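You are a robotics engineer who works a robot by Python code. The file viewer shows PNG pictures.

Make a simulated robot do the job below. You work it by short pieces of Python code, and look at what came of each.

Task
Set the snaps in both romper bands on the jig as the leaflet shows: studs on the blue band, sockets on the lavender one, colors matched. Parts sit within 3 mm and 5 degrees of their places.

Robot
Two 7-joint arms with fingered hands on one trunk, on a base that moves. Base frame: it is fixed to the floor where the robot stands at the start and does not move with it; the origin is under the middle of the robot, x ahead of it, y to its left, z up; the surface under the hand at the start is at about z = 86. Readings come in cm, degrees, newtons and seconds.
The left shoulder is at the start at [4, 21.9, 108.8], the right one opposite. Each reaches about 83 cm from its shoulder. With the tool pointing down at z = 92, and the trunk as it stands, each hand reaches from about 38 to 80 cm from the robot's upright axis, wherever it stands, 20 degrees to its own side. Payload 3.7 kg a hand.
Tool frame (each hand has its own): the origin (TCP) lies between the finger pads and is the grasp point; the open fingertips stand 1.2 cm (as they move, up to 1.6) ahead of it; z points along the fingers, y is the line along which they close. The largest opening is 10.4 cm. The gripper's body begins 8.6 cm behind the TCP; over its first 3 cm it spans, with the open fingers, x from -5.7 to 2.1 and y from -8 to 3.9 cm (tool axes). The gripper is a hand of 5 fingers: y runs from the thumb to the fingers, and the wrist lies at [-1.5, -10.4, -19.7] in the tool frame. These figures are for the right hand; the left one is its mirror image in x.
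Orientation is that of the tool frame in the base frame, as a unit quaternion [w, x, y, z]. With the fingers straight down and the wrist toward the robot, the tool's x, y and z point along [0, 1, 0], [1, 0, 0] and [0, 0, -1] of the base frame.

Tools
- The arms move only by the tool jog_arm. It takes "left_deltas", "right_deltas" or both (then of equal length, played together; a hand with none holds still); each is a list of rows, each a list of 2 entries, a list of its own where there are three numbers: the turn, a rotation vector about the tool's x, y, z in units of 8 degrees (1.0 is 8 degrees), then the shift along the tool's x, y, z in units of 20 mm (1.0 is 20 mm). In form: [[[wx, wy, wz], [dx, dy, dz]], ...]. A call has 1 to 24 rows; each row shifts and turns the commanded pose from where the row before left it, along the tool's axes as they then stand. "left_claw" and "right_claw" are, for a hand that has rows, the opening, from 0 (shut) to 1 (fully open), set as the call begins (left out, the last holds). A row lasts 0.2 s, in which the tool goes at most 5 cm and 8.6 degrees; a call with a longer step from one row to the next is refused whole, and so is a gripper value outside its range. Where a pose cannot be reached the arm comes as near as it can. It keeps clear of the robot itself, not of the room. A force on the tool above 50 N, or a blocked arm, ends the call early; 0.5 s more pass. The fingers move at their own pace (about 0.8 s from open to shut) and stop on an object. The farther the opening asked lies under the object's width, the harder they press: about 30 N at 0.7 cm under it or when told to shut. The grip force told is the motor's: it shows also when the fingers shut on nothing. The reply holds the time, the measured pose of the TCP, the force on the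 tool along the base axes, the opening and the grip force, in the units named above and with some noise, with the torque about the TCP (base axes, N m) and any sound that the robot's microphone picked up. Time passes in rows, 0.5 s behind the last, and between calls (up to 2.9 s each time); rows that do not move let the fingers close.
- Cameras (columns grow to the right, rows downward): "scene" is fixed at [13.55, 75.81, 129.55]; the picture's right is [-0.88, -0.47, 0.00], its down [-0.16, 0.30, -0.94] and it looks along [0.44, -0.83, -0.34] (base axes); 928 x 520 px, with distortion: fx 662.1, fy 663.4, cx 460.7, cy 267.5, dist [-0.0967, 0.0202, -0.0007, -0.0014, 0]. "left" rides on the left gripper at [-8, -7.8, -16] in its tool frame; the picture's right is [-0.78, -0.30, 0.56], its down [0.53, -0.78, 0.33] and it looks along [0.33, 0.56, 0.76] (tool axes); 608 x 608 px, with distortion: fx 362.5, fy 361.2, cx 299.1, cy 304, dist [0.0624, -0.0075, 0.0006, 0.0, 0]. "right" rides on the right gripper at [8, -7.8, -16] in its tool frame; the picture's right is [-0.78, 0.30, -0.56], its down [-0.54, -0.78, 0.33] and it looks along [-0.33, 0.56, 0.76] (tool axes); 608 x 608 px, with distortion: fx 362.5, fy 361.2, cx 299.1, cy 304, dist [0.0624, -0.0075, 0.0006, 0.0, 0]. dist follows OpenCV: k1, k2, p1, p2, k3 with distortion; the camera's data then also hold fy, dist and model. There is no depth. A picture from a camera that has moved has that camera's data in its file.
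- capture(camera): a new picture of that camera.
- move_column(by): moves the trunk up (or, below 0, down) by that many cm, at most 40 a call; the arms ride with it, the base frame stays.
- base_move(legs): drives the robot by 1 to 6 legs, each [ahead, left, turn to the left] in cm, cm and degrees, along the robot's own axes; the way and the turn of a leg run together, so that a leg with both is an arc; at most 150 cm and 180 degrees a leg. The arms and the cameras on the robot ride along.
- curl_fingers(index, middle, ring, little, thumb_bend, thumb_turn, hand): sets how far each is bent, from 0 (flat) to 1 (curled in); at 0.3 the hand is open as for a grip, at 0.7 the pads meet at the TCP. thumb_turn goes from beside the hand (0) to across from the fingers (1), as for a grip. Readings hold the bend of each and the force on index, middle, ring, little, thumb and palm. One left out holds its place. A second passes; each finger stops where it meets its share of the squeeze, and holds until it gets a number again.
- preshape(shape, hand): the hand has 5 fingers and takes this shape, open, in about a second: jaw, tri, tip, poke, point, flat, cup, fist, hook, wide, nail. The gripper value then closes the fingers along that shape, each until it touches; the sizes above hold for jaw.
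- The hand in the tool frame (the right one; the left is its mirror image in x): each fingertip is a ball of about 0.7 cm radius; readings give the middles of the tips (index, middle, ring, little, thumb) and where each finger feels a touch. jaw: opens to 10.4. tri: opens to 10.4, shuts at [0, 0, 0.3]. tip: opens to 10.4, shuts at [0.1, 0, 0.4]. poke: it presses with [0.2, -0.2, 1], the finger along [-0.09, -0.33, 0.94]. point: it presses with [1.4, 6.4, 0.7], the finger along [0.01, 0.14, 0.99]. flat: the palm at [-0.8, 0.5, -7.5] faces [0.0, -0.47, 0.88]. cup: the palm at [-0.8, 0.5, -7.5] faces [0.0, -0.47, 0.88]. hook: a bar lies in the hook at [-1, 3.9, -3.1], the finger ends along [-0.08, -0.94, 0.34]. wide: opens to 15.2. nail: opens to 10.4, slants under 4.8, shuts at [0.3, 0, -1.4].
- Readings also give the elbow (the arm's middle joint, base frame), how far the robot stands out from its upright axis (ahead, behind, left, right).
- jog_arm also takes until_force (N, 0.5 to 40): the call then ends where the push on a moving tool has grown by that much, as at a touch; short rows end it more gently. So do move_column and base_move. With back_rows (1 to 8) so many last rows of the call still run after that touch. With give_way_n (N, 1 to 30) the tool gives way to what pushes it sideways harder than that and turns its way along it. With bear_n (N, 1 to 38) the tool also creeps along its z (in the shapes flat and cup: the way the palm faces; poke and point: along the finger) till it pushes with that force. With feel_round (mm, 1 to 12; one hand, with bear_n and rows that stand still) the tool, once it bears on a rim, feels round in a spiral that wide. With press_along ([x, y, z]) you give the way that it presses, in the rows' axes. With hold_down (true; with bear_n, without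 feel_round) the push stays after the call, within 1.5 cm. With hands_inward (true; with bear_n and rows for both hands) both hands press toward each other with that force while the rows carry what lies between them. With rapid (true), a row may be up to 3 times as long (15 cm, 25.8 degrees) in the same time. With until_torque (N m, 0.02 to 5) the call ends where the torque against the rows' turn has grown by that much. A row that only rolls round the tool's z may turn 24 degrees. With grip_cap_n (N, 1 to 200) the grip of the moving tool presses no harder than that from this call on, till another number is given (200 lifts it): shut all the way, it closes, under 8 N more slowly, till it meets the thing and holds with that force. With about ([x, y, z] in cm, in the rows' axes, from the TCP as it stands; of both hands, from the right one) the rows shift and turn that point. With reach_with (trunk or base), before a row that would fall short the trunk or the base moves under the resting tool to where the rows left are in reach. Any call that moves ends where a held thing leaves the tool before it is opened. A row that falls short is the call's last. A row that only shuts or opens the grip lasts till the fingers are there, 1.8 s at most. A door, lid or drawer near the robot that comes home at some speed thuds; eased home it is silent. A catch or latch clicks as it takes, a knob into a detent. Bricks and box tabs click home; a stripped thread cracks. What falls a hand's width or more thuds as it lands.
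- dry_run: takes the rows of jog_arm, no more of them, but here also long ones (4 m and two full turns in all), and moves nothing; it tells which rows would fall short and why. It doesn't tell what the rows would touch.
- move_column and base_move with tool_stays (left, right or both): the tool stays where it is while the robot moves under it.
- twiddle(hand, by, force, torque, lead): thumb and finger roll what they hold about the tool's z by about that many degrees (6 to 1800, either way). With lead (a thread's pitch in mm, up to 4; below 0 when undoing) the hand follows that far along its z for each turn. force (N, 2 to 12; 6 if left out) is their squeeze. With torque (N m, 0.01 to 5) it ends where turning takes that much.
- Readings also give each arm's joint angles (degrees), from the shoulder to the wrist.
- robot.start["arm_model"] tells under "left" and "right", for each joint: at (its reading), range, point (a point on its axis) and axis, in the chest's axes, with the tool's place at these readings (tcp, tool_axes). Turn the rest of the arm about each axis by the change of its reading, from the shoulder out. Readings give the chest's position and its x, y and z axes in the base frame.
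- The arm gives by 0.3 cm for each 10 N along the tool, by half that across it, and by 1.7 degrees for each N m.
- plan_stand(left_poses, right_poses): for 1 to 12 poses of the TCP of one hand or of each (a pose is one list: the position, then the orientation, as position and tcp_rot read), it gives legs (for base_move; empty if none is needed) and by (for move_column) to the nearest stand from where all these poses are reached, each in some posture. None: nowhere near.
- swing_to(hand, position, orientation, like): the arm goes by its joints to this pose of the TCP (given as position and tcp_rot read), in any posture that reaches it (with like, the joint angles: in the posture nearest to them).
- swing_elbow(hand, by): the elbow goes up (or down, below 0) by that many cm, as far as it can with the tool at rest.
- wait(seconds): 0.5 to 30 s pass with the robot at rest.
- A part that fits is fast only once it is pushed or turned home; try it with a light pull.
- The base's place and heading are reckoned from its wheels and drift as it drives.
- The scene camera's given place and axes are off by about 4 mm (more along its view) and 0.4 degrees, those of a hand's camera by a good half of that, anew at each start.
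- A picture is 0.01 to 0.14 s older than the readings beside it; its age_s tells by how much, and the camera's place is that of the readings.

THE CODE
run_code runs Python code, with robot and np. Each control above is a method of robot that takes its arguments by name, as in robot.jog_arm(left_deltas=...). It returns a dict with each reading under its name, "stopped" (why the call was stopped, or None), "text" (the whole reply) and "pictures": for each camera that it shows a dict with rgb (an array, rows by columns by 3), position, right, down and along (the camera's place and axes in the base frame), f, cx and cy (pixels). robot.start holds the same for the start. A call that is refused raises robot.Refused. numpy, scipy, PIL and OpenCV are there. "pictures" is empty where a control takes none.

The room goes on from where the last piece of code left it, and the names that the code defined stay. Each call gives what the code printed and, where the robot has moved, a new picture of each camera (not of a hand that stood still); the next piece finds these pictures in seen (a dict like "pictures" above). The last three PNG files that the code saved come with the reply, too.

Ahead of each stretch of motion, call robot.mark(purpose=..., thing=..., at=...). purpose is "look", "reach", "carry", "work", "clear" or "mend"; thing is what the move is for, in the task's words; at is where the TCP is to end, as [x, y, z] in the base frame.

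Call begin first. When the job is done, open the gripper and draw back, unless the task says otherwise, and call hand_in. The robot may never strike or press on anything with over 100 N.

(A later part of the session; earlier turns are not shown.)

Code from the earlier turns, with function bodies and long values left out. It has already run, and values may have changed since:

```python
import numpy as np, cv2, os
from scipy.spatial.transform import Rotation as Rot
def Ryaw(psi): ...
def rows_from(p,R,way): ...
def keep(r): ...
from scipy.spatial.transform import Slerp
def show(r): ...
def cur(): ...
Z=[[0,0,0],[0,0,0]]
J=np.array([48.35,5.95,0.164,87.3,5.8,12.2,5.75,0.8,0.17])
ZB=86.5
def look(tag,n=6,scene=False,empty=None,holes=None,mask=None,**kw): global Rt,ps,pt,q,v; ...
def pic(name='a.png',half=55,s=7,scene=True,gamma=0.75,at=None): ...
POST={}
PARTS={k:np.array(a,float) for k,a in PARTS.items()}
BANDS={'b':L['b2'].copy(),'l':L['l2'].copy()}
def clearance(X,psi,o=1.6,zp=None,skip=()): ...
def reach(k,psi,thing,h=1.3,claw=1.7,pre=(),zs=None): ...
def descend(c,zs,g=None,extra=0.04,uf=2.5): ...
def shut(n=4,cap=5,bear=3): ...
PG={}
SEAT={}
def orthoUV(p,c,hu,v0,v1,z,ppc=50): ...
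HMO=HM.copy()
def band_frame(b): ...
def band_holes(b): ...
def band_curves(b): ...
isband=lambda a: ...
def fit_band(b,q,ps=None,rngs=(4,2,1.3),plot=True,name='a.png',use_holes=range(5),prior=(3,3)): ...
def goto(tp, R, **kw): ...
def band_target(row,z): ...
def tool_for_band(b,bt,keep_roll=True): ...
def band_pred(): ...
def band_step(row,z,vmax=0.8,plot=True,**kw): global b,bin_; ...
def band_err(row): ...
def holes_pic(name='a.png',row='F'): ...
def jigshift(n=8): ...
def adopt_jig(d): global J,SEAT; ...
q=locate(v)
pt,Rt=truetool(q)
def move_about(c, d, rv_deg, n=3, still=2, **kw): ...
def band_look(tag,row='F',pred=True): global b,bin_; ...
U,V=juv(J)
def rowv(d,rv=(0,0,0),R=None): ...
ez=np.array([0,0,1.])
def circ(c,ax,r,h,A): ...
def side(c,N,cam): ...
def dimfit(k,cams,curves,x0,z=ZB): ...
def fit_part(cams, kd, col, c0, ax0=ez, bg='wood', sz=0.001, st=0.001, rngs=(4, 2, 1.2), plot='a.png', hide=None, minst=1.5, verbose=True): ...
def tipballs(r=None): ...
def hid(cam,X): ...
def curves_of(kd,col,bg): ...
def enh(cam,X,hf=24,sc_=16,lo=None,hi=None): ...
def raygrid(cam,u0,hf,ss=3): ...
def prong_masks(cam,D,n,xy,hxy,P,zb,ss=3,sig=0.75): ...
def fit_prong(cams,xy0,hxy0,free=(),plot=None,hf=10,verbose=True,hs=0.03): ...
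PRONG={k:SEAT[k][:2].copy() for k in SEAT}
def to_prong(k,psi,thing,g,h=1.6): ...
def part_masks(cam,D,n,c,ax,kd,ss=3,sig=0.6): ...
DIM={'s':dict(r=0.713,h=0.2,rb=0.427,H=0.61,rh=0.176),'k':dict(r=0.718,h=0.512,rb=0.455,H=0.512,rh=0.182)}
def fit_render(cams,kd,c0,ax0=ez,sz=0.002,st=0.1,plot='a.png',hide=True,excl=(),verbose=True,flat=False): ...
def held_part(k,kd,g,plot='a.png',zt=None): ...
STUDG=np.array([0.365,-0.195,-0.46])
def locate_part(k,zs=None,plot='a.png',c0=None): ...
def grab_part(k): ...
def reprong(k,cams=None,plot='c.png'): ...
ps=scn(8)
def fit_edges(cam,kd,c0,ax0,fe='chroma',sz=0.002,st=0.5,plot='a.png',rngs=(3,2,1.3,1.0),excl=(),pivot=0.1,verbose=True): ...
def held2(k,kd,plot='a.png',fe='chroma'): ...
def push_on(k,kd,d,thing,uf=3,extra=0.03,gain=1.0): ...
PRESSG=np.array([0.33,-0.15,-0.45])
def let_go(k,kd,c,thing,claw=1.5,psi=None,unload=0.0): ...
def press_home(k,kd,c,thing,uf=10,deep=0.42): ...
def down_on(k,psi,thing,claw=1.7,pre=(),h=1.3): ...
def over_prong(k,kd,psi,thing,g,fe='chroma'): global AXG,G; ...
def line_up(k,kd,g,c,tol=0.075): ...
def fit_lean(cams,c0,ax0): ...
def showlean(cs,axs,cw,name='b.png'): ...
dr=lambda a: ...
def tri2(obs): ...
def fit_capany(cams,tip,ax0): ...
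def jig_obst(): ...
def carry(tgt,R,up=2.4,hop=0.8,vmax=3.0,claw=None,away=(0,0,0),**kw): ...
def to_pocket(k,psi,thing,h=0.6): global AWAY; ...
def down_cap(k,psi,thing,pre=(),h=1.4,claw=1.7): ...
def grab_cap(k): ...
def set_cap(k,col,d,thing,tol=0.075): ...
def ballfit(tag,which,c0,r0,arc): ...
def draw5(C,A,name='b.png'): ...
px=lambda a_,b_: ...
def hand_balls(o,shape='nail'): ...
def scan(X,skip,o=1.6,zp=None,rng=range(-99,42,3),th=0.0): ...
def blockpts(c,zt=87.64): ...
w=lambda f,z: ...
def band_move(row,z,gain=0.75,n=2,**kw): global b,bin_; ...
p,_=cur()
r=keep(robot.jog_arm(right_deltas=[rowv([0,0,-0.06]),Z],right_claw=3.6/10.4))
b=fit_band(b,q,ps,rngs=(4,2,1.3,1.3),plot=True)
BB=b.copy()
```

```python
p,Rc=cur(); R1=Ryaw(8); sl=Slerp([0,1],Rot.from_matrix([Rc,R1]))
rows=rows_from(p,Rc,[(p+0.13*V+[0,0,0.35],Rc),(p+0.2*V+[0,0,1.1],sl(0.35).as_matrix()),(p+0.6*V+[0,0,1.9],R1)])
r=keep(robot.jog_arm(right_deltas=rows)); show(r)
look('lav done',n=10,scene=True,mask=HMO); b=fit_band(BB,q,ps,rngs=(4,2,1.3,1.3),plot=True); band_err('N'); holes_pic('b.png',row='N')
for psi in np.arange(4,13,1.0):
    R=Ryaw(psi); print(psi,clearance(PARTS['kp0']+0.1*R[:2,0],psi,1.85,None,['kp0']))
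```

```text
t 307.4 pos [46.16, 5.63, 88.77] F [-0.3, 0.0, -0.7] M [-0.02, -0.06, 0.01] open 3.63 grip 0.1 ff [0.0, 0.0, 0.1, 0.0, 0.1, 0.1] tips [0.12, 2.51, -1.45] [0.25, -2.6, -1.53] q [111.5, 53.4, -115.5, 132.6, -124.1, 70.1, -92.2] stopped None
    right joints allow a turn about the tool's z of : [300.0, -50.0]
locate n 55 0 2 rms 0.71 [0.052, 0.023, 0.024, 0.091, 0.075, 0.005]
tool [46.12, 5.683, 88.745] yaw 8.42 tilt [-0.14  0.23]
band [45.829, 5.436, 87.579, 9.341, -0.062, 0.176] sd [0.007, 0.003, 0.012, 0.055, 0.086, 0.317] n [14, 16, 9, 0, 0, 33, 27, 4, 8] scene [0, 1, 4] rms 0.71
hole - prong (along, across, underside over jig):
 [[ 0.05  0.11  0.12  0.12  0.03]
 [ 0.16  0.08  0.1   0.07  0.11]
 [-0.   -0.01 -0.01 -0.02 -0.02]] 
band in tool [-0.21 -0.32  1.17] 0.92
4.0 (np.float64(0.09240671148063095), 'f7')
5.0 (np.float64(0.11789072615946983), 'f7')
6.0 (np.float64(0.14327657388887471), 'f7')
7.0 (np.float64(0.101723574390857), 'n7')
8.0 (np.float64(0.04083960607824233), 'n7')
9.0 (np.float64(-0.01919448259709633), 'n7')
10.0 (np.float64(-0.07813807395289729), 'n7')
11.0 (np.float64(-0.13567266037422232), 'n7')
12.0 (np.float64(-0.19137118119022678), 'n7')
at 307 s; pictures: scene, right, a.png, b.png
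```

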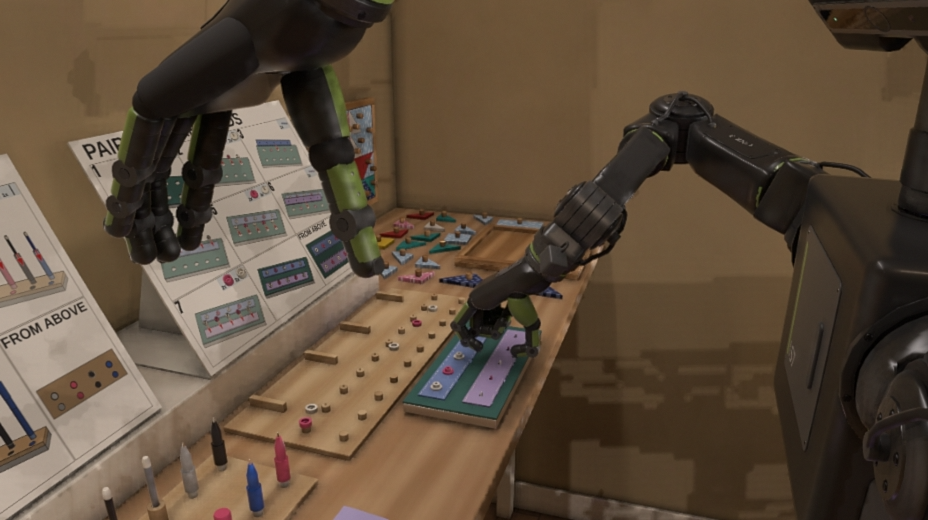

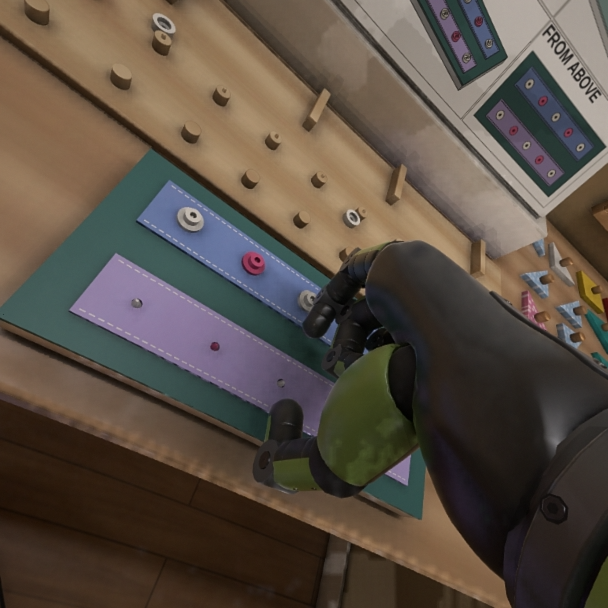

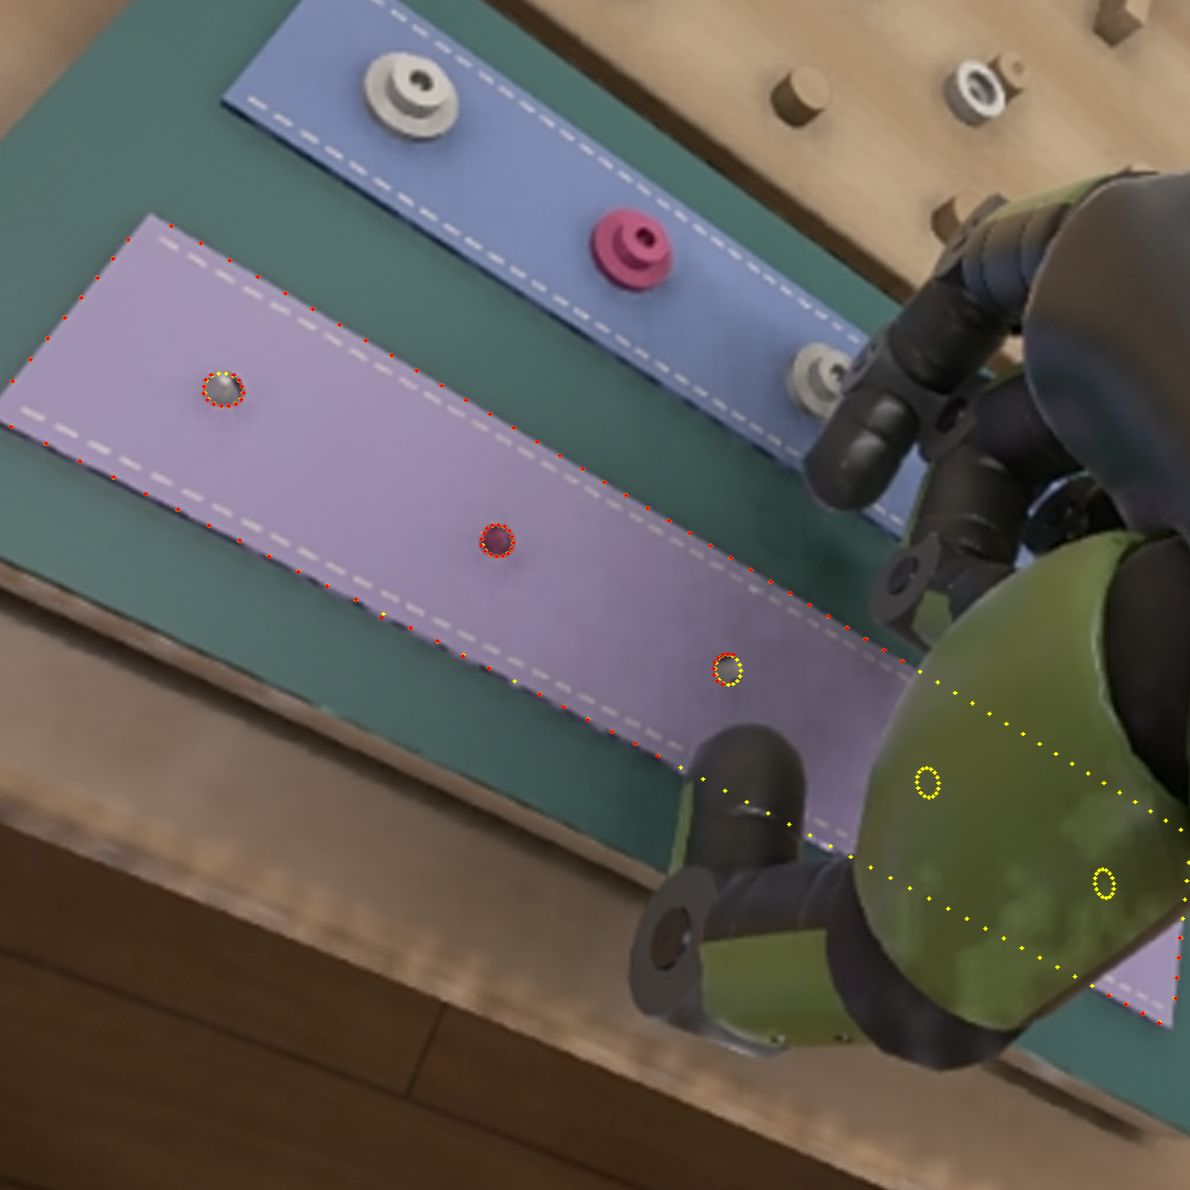

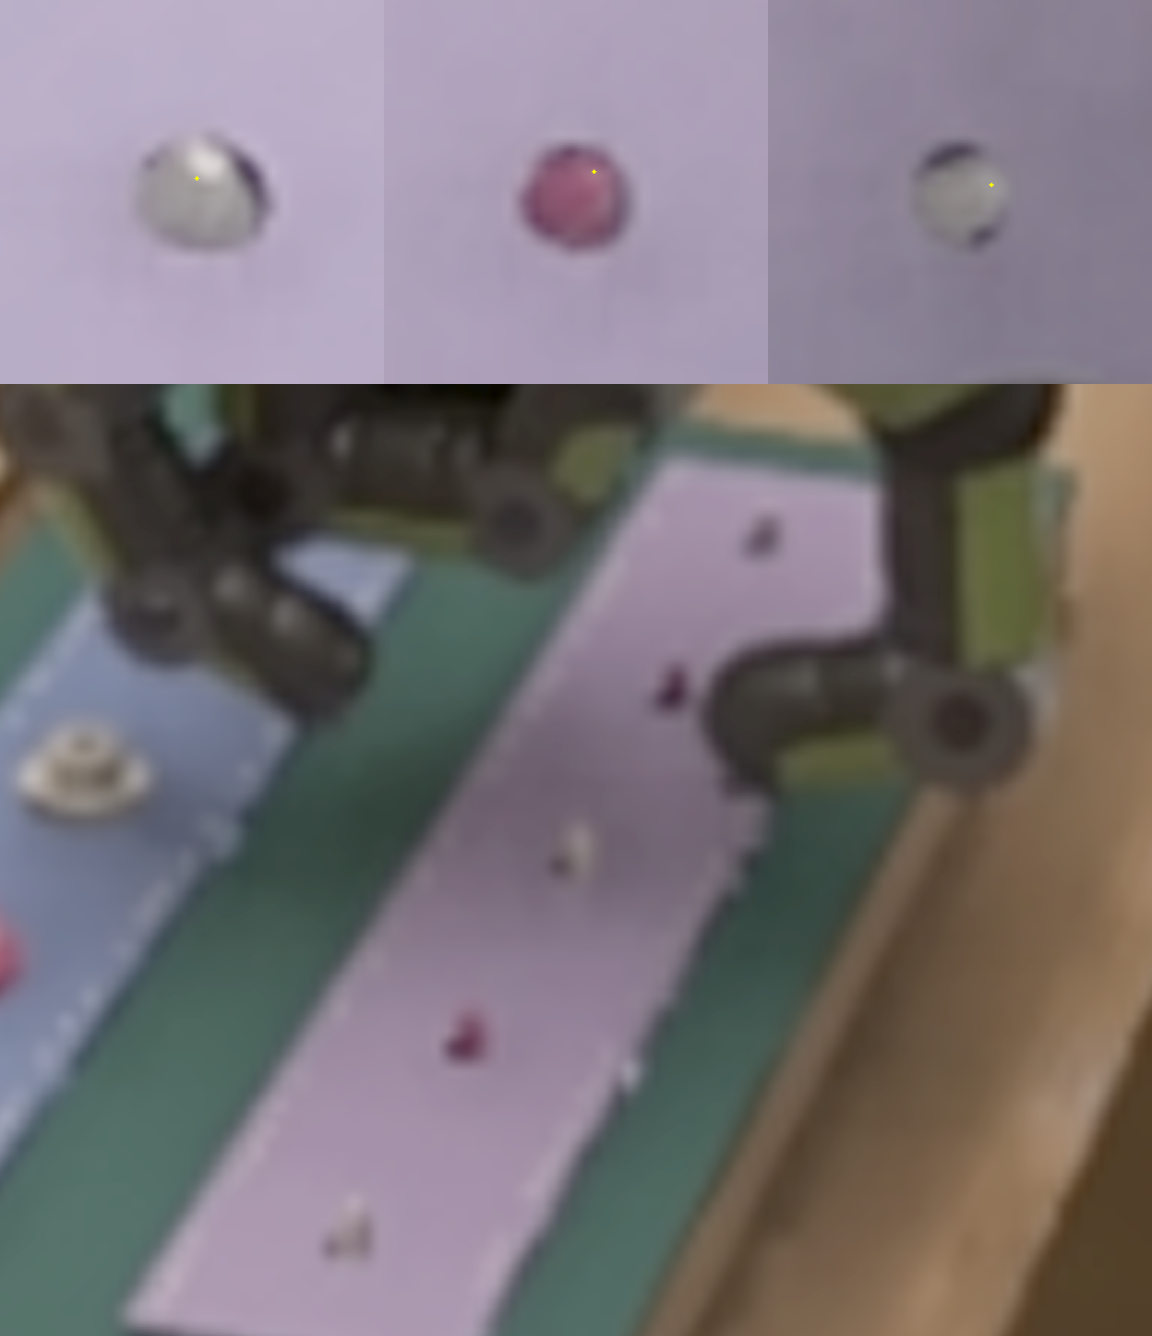

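```python
BB=b.copy(); BB[2]=J[3]+0.25; BB[4:]=0
GRIP=np.array([0.22,-0.08,-0.46])
r=reach('kw2',-43,'white socket',claw=1.95,h=1.5); look('kw2 above',skip=['kw2']); c=locate_part('kw2',plot='c.png'); print(c[:2]-PARTS['kw2'])
if np.linalg.norm(c[:2]-PARTS['kw2'])<0.2 and abs(r['right_opening']-1.95)<0.25:
    r=descend(c,ZB,extra=0.0,uf=3); look('kw2 down',skip=['kw2']); c=locate_part('kw2')
pic('b.png')
```

```text
t 309.5 pos [63.6, -8.06, 87.49] F [0.5, -1.0, -0.7] M [-0.01, 0.04, 0.01] open 2.01 grip 0.0 ff [0.0, 0.0, 0.0, 0.0, 0.0, 0.0] tips [0.32, 1.7, -1.41] [0.2, -1.81, -1.44] q [106.2, 45.0, -117.5, 88.7, -115.5, 78.6, -79.6] stopped None
    right joints allow a turn about the tool's z of : [90.0, -70.0]
locate n 4 0 1 rms 0.55 [0.034, -0.111, -0.029, -0.063, 0.001, 0.074]
tool [63.675, -8.049, 87.436] yaw -43.25 tilt [-0.12  0.07]
part [63.728, -7.69, 86.5] axis [0.0, 0.0] rms 0.65 in tool [0.298, -0.205, 0.937] [-0.0, -0.1]
[0.02 0.01]
move [-0.04  0.14 -1.4 ]
t 310.4 pos [63.61, -8.06, 86.08] F [0.2, -0.7, 1.6] M [-0.01, 0.02, -0.02] open 1.99 grip 0.0 ff [0.8, 0.0, 0.1, 0.0, 0.1, 0.0] tips [0.32, 1.7, -1.41] [0.2, -1.81, -1.44] q [104.7, 44.8, -117.9, 88.6, -116.7, 77.5, -78.4] stopped None
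    right_touch : [[0.67, 1.43, -0.64], None, None, None, None]
    right joints allow a turn about the tool's z of : [80.0, -70.0]
locate n 3 0 1 rms 0.73 [0.135, -0.025, -0.033, -0.017, -0.04, 0.063]
tool [63.671, -7.943, 86.091] yaw -43.22 tilt [-0.12 -0.07]
part [63.725, -7.714, 86.5] axis [0.0, 0.0] rms 0.69 in tool [0.203, -0.118, -0.41] [-0.1, -0.0]
at 310 s; pictures: scene, right, c.png, a.png, b.png
```

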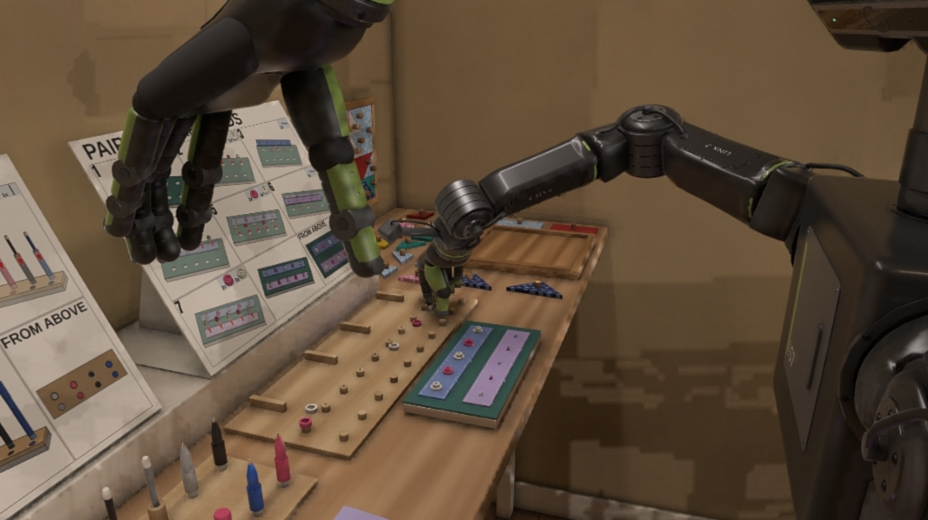

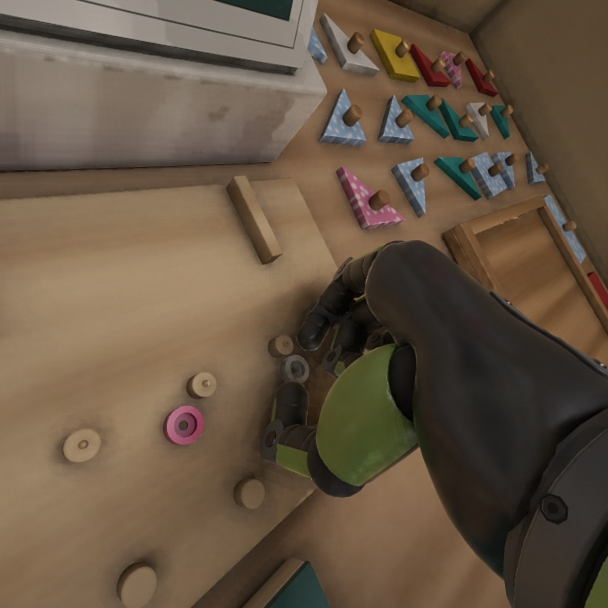

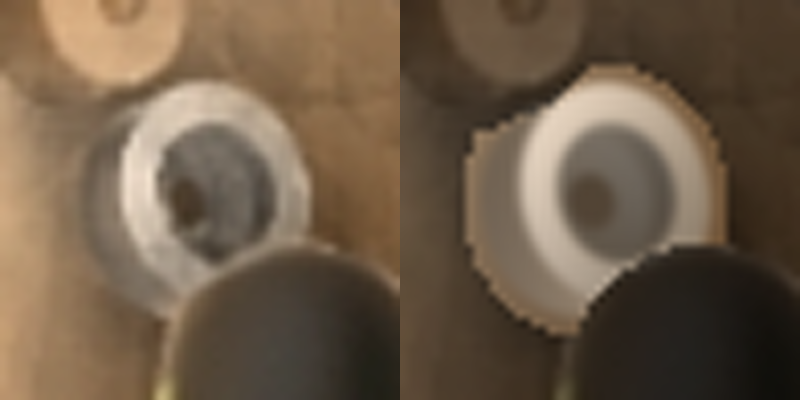

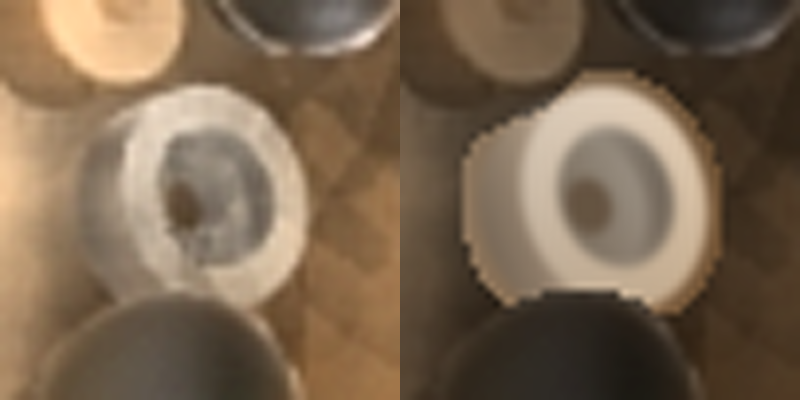

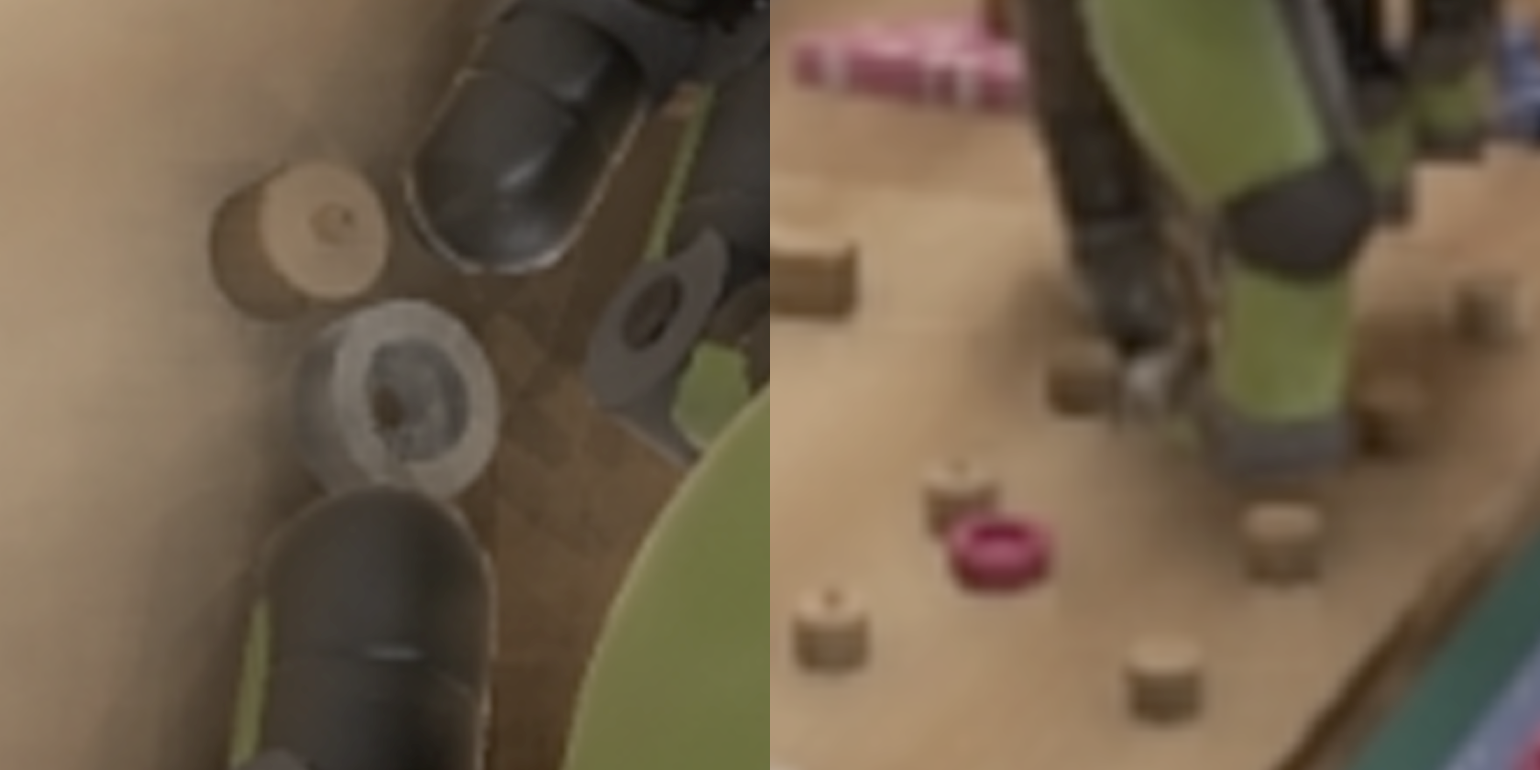

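```python
PARTS['kw2']=c[:2].copy()
r=shut(cap=3.5); look('kw2 shut',n=8,skip=['kw2']); c=locate_part('kw2'); pic('b.png')
```

```text
t 312.3 pos [63.63, -8.03, 86.09] F [0.4, -0.3, 2.4] M [0.01, -0.04, 0.0] open 0.99 grip 3.8 ff [4.9, 0.1, 0.0, 0.1, 3.5, 0.0] tips [0.32, 1.15, -1.36] [0.2, -1.34, -1.57] q [104.6, 44.7, -117.9, 88.5, -116.7, 77.4, -78.4] stopped None
    right_mean force : [-0.36, -0.16, 2.52]
    right_touch : [[0.3, 0.94, -0.88], None, None, None, [0.22, -0.77, -1.14]]
    right joints allow a turn about the tool's z of : [80.0, -70.0]
locate n 3 0 1 rms 0.72 [0.138, -0.046, -0.081, -0.019, -0.052, 0.043]
tool [63.689, -7.946, 86.047] yaw -43.21 tilt [-0.04 -0.04]
part [63.813, -7.737, 86.5] axis [-0.0, -0.0] rms 0.76 in tool [0.236, -0.052, -0.453] [-0.1, 0.0]
at 312 s; pictures: scene, right, a.png, b.png
```

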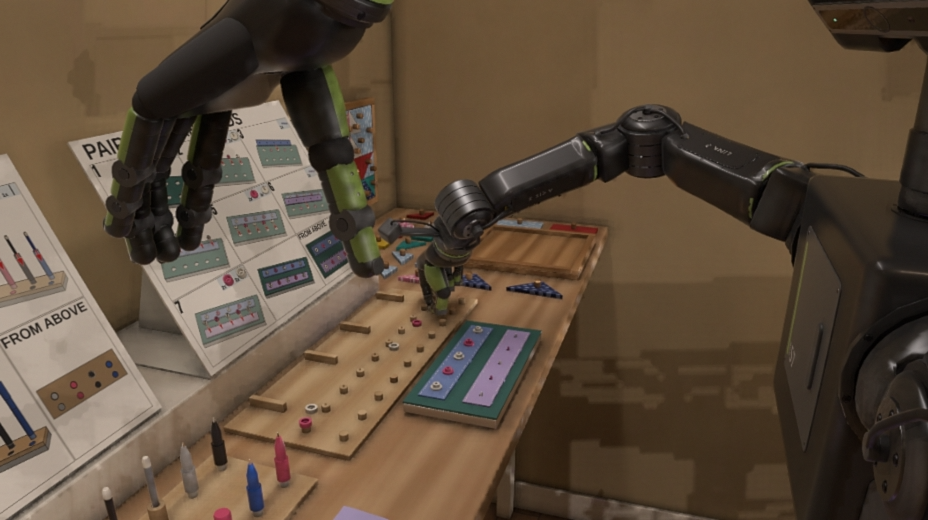

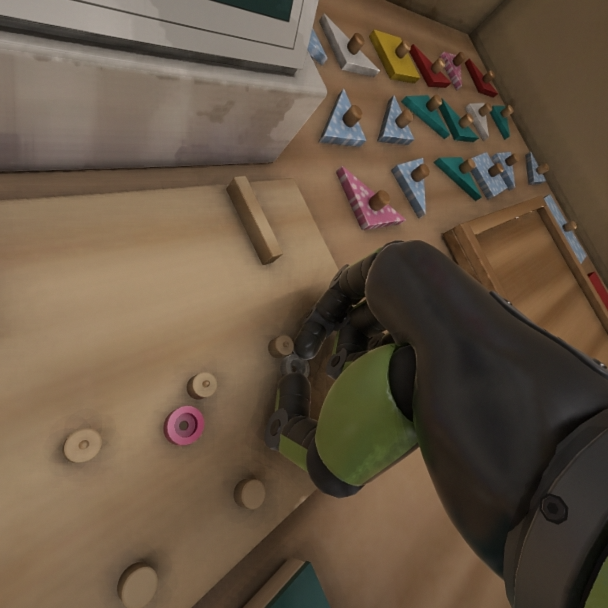

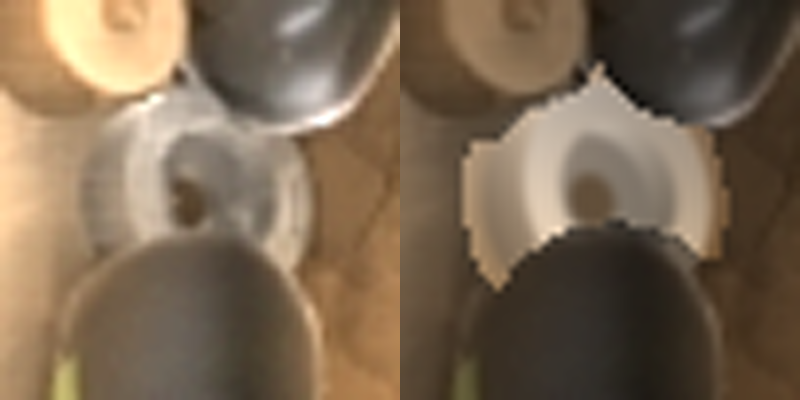

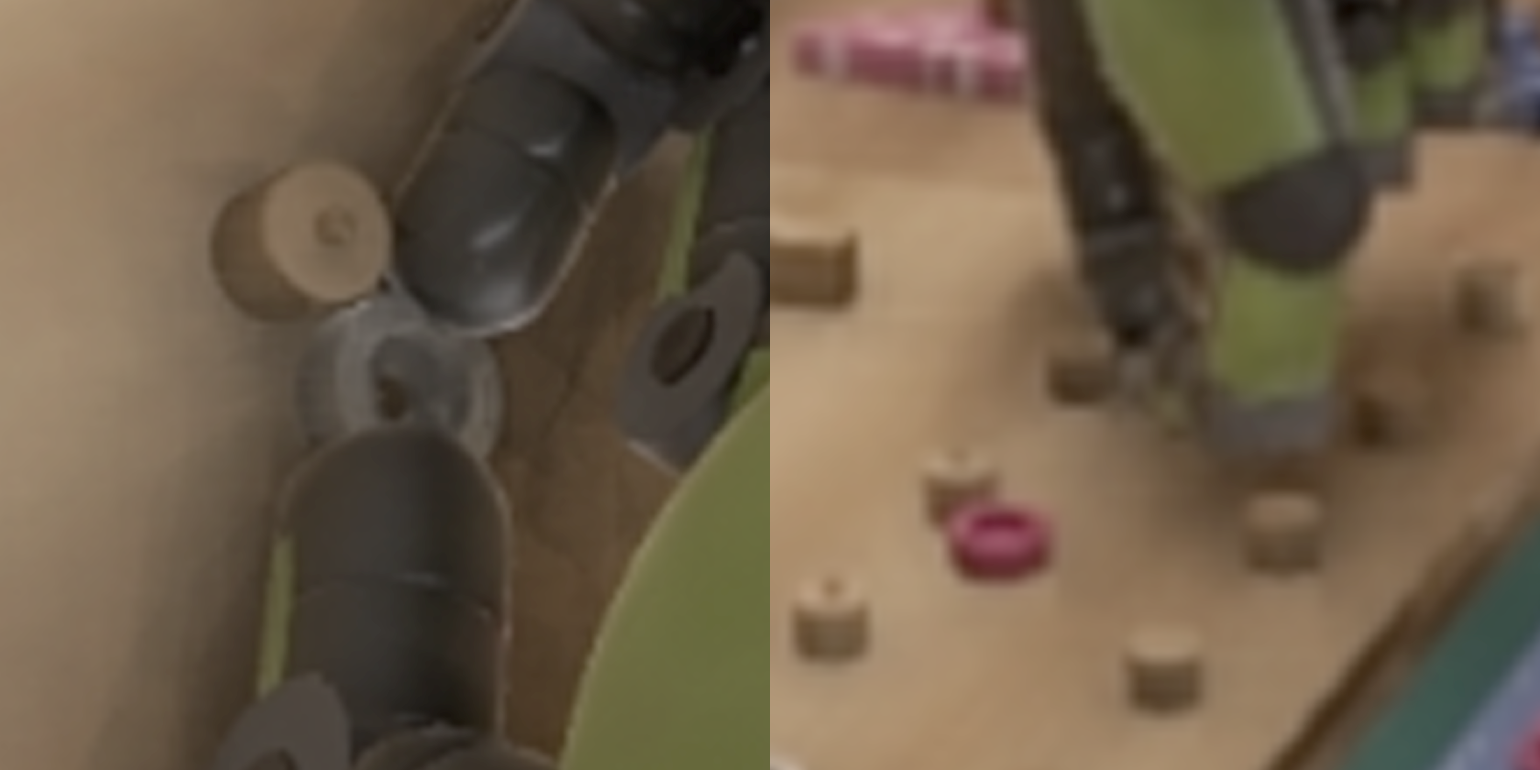

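```python
del PARTS['kw2']; SOCKG=np.array([0.24,-0.06,-0.42])
for k in ['N0','N1','N2','N3','N4']: PRONG[k]=0.5*(SEAT[k][:2]+band_holes(BB)[int(k[1]),:2])
r=to_prong('N4',-30,'white socket',SOCKG,h=2.3); look('N4 above',n=10,scene=True); pic('b.png',half=40,s=10)
PRONG['N4']=reprong('N4'); print(PRONG['N4']-SEAT['N4'][:2])
c,ax,d=held_part('N4','k',SOCKG)
```

```text
t 314.7 pos [46.97, -3.34, 90.01] F [-0.7, -0.1, -0.4] M [0.01, 0.01, 0.0] open 0.89 grip 3.5 ff [2.7, 0.0, 0.0, 0.0, 2.9, 0.0] tips [0.35, 1.09, -1.36] [0.26, -1.32, -1.67] q [115.1, 56.9, -117.1, 131.0, -118.2, 90.7, -67.4] stopped None
    right_touch : [[0.25, 0.64, -0.85], None, None, None, [0.1, -0.79, -0.95]]
    right joints allow a turn about the tool's z of : [270.0, -70.0]
locate n 50 0 2 rms 0.82 [-0.023, 0.043, -0.09, -0.257, -0.043, -0.158]
tool [47.03, -3.233, 89.889] yaw -30.16 tilt [-0.01 -0.47]
prong [47.132, -2.809] hole [47.197, -2.816] rel [-0.065, 0.007] {} rms 0.58
   prong - pocket [ 0.08 -0.03]
[0.05 0.04]
part [47.088, -2.931, 90.307] axis [-2.3, 4.8] rms 0.74 in tool [0.287, -0.1, -0.421] [2.6, -4.2]
  to tip [ 0.04  0.12 -2.17]
at 315 s; pictures: scene, right, b.png, c.png, a.png
```

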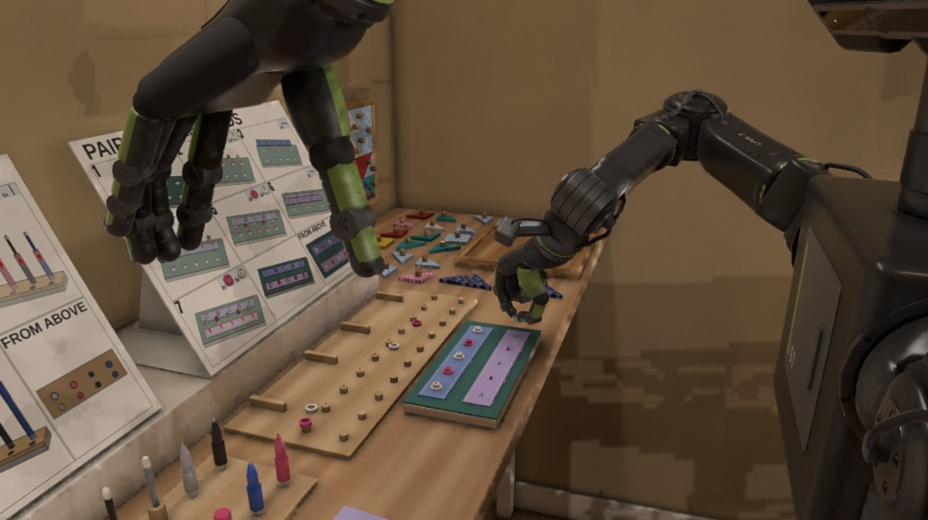

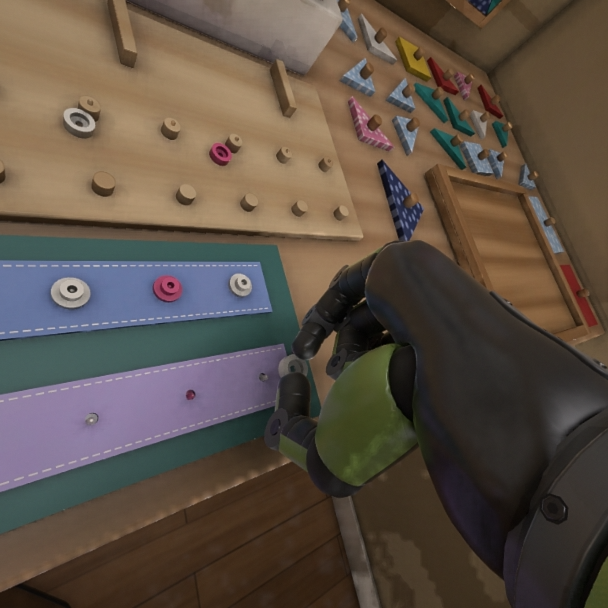

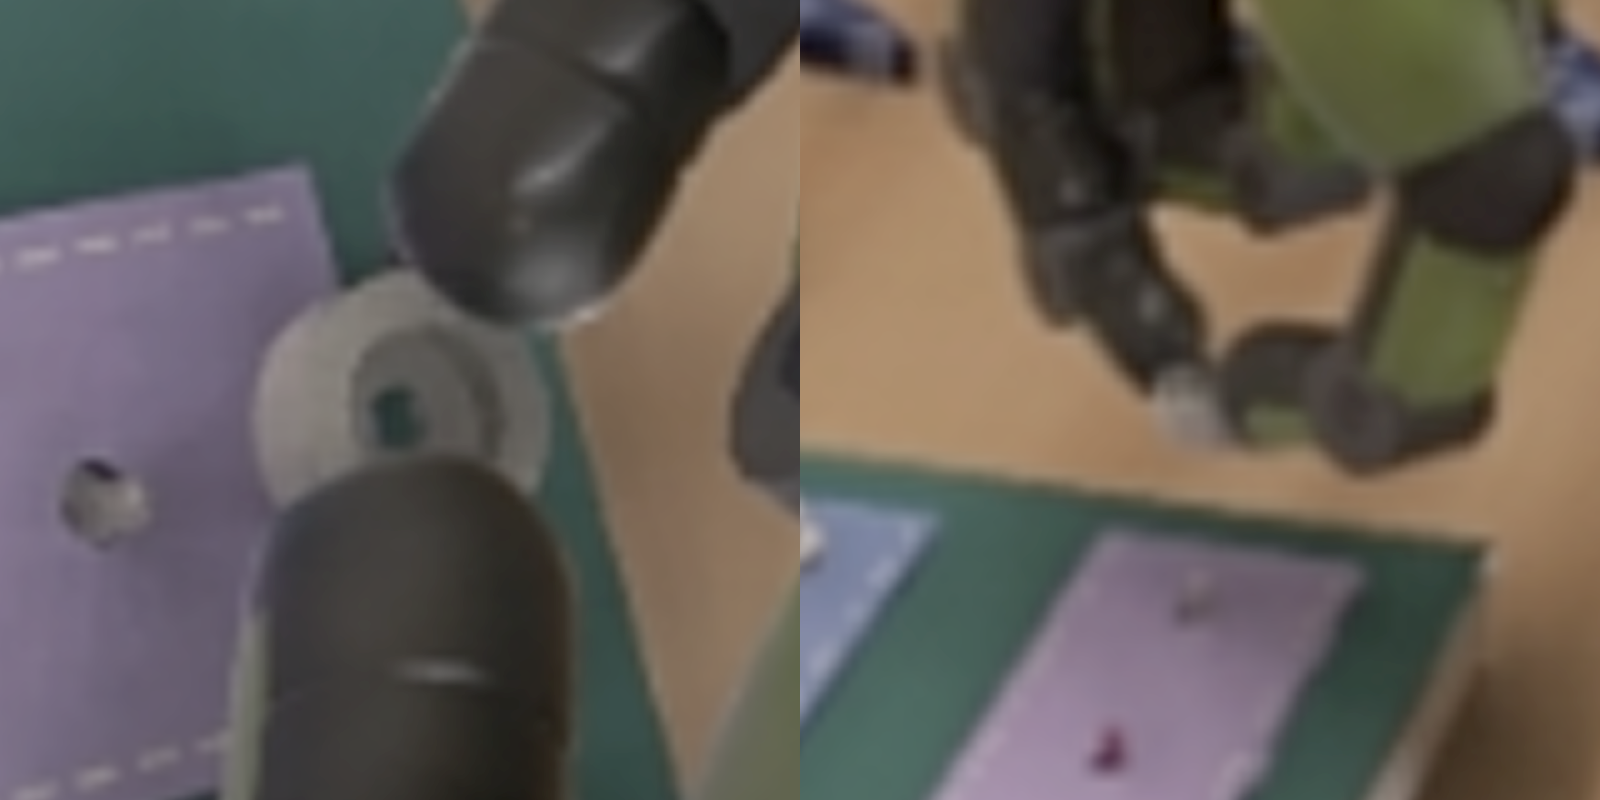

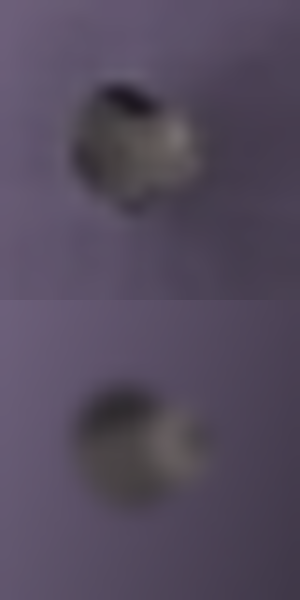

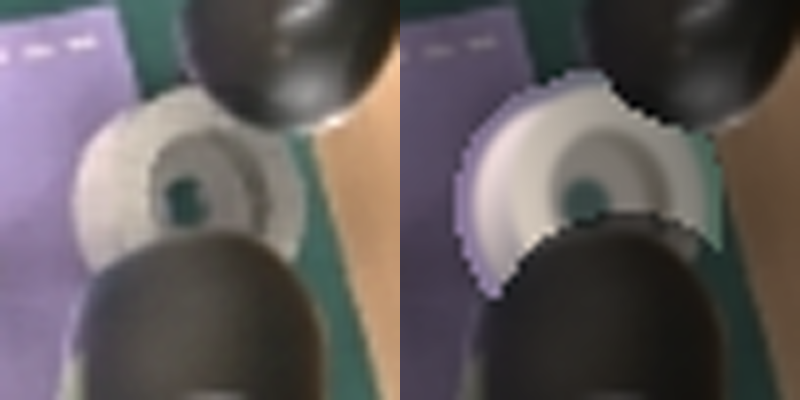

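```python
SOCKG=np.array([0.29,-0.10,-0.40]); G=SOCKG.copy(); AXG=np.array([0,0,-1.])
c,ax,d=held_part('N4','k',SOCKG,plot=None); c2,ax2,d2=held2('N4','k',plot='c.png')
c,d=line_up('N4','k',SOCKG,c); pic('b.png',half=30,s=12)
```

```text
part [47.092, -2.945, 90.286] axis [-2.2, 4.9] rms 0.74 in tool [0.278, -0.09, -0.4] [2.7, -4.1]
  to tip [ 0.04  0.14 -2.15]
edges [47.087, -2.915, 90.287] axis [0.1, 2.9] n [19, 23] rms 0.83 in tool [0.3, -0.109, -0.4] [2.1, -1.2]
  to tip [ 0.04  0.11 -2.15]
t 316.0 pos [47.18, -3.07, 87.99] F [-1.3, 0.4, -0.7] M [0.01, 0.04, 0.01] open 0.82 grip 3.3 ff [2.6, 0.0, 0.0, 0.1, 2.9, 0.0] tips [0.38, 0.94, -1.45] [0.18, -1.49, -1.4] q [112.2, 55.9, -118.1, 130.4, -121.1, 89.5, -65.5] stopped None
    right_touch : [[0.12, 0.36, -0.83], None, None, None, [0.09, -0.91, -0.75]]
    right joints allow a turn about the tool's z of : [270.0, -70.0]
locate n 45 0 2 rms 0.43 [0.099, 0.009, 0.015, 0.017, -0.038, -0.078]
tool [47.181, -2.965, 87.941] yaw -30.08 tilt [-0.11 -0.22]
part [47.136, -2.54, 88.34] axis [-14.2, -8.2] rms 0.94 in tool [0.343, -0.252, -0.4] [-14.4, -8.2]
  to tip [-0.   -0.27 -0.2 ]
t 316.7 pos [47.12, -3.13, 87.88] F [-0.7, 0.3, 0.1] M [0.05, 0.01, -0.02] open 0.83 grip 3.6 ff [2.5, 0.0, 0.0, 0.1, 3.5, 0.0] tips [0.38, 0.94, -1.45] [0.18, -1.49, -1.4] q [112.0, 56.4, -118.4, 130.4, -121.5, 89.3, -65.7] stopped None
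    right_touch : [[0.06, 0.44, -0.94], None, None, None, [0.14, -0.87, -0.85]]
    right joints allow a turn about the tool's z of : [270.0, -70.0]
locate n 46 0 2 rms 0.57 [-0.072, 0.009, 0.011, -0.082, -0.066, -0.038]
tool [47.171, -3.183, 87.782] yaw -30.06 tilt [-0.08 -0.29]
part [47.108, -2.789, 88.18] axis [-7.1, 10.2] rms 0.82 in tool [0.307, -0.252, -0.4] [5.0, -11.2]
  to tip [ 0.02 -0.02 -0.04]
at 317 s; pictures: scene, right, c.png, a.png, b.png
```

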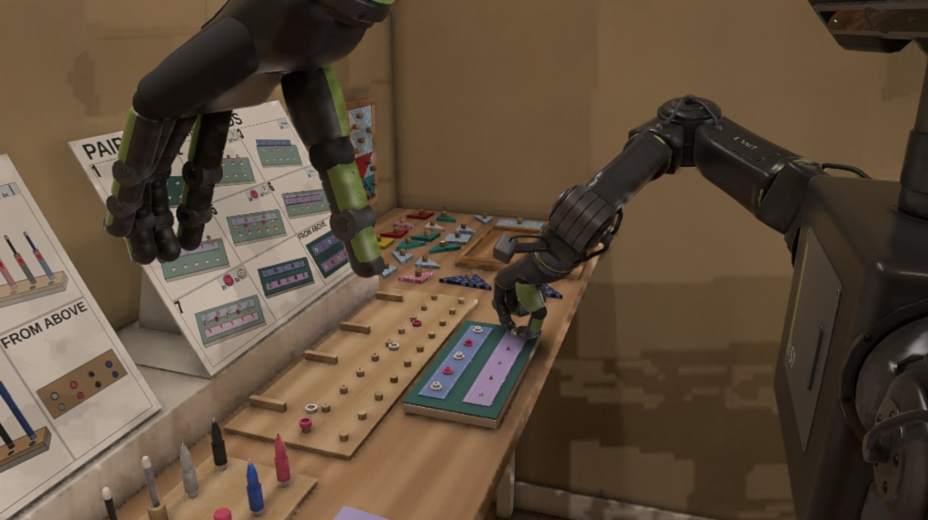

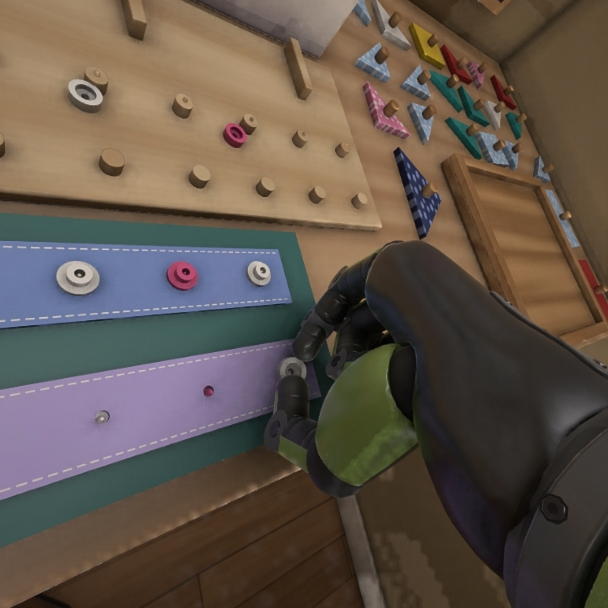

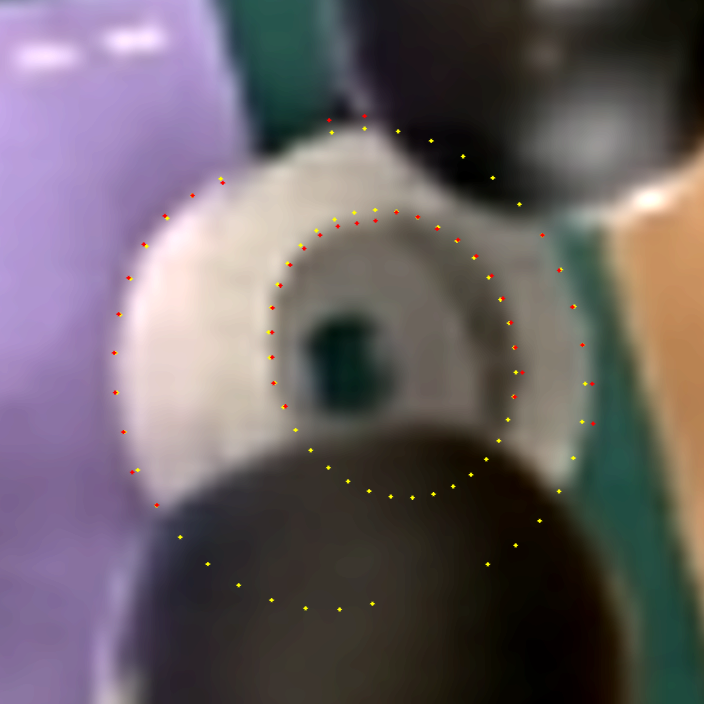

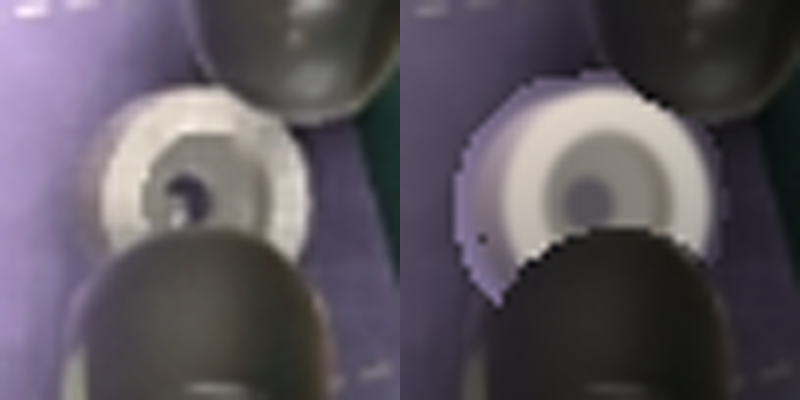

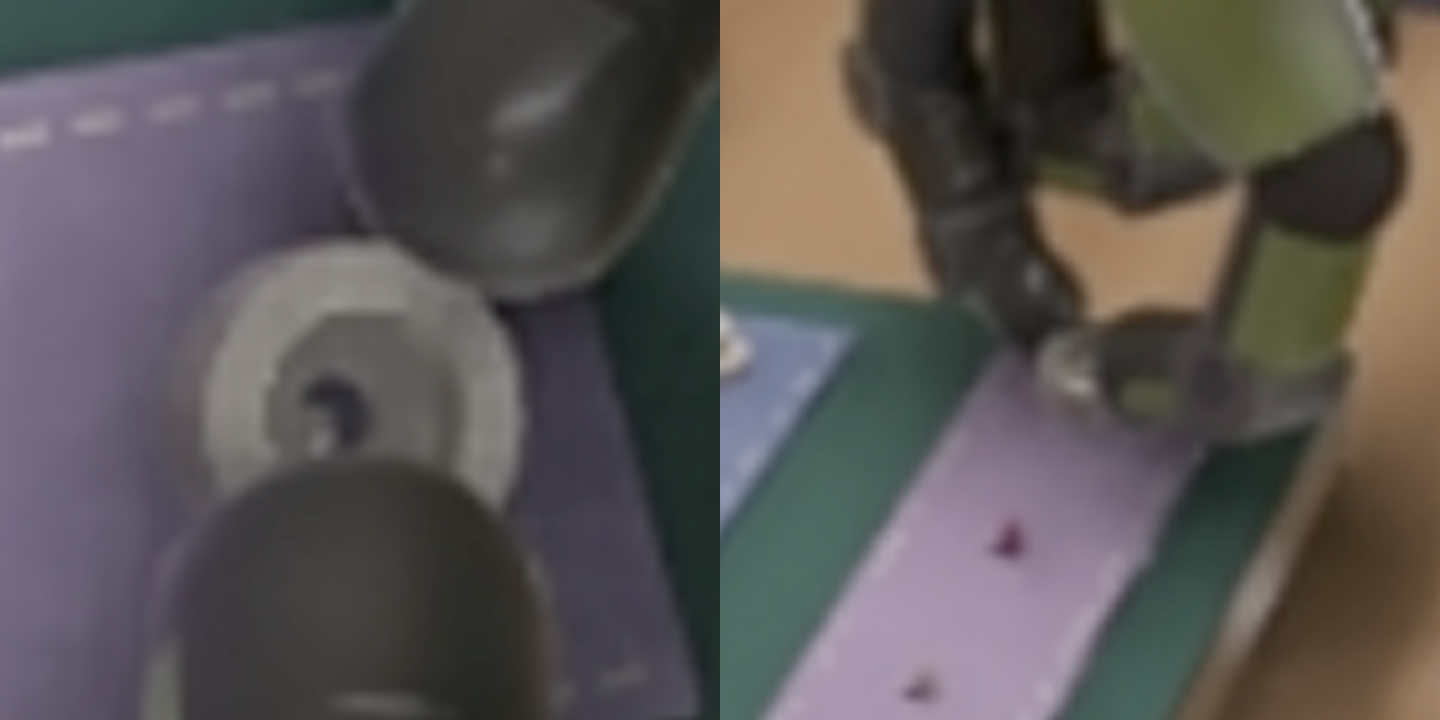

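```python
r=push_on('N4','k',d,'white socket',gain=0.7); print([l for l in r['text'].split('\n') if 'heard' in l])
c,ax=fit_render([q],'k',np.r_[PRONG['N4'],pt[2]+0.40],ax0=ez,plot='a.png'); print(c-np.r_[PRONG['N4'],J[3]+0.25]); pic('b.png',half=30,s=12)
```

```text
t 318.0 pos [47.09, -3.31, 87.72] F [-0.7, 0.5, -0.3] M [0.0, 0.03, -0.01] open 0.78 grip 2.7 ff [1.8, 0.0, 0.0, 0.0, 3.5, 0.0] tips [0.23, 0.99, -1.3] [0.24, -1.33, -1.5] q [111.8, 56.5, -118.4, 130.6, -121.7, 89.3, -65.6] stopped stopped in row 3 (right hand): the force on the tool changed by as much as was asked; the commanded pose now lies on the row's line, as far along as the tool got
    right_touch : [[0.23, 0.5, -0.86], None, None, None, [0.26, -0.83, -0.78]]
    right joints allow a turn about the tool's z of : [270.0, -70.0]
    stopped in row 3 (right hand) : the force on the tool changed by as much as was asked; the commanded pose now lies on the row's line, as far along as the tool got
locate n 46 0 2 rms 0.53 [-0.114, 0.007, 0.011, -0.054, -0.053, -0.124]
tool [47.127, -3.195, 87.692] yaw -30.12 tilt [-0.12 -0.25]
[]
part [47.099, -2.752, 88.092] axis [-3.6, 2.0] rms 0.66 in tool [0.368, -0.247, -0.402] [-0.4, -4.1]
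[-0.03  0.06  0.5 ]
at 318 s; pictures: scene, a.png, b.png
```

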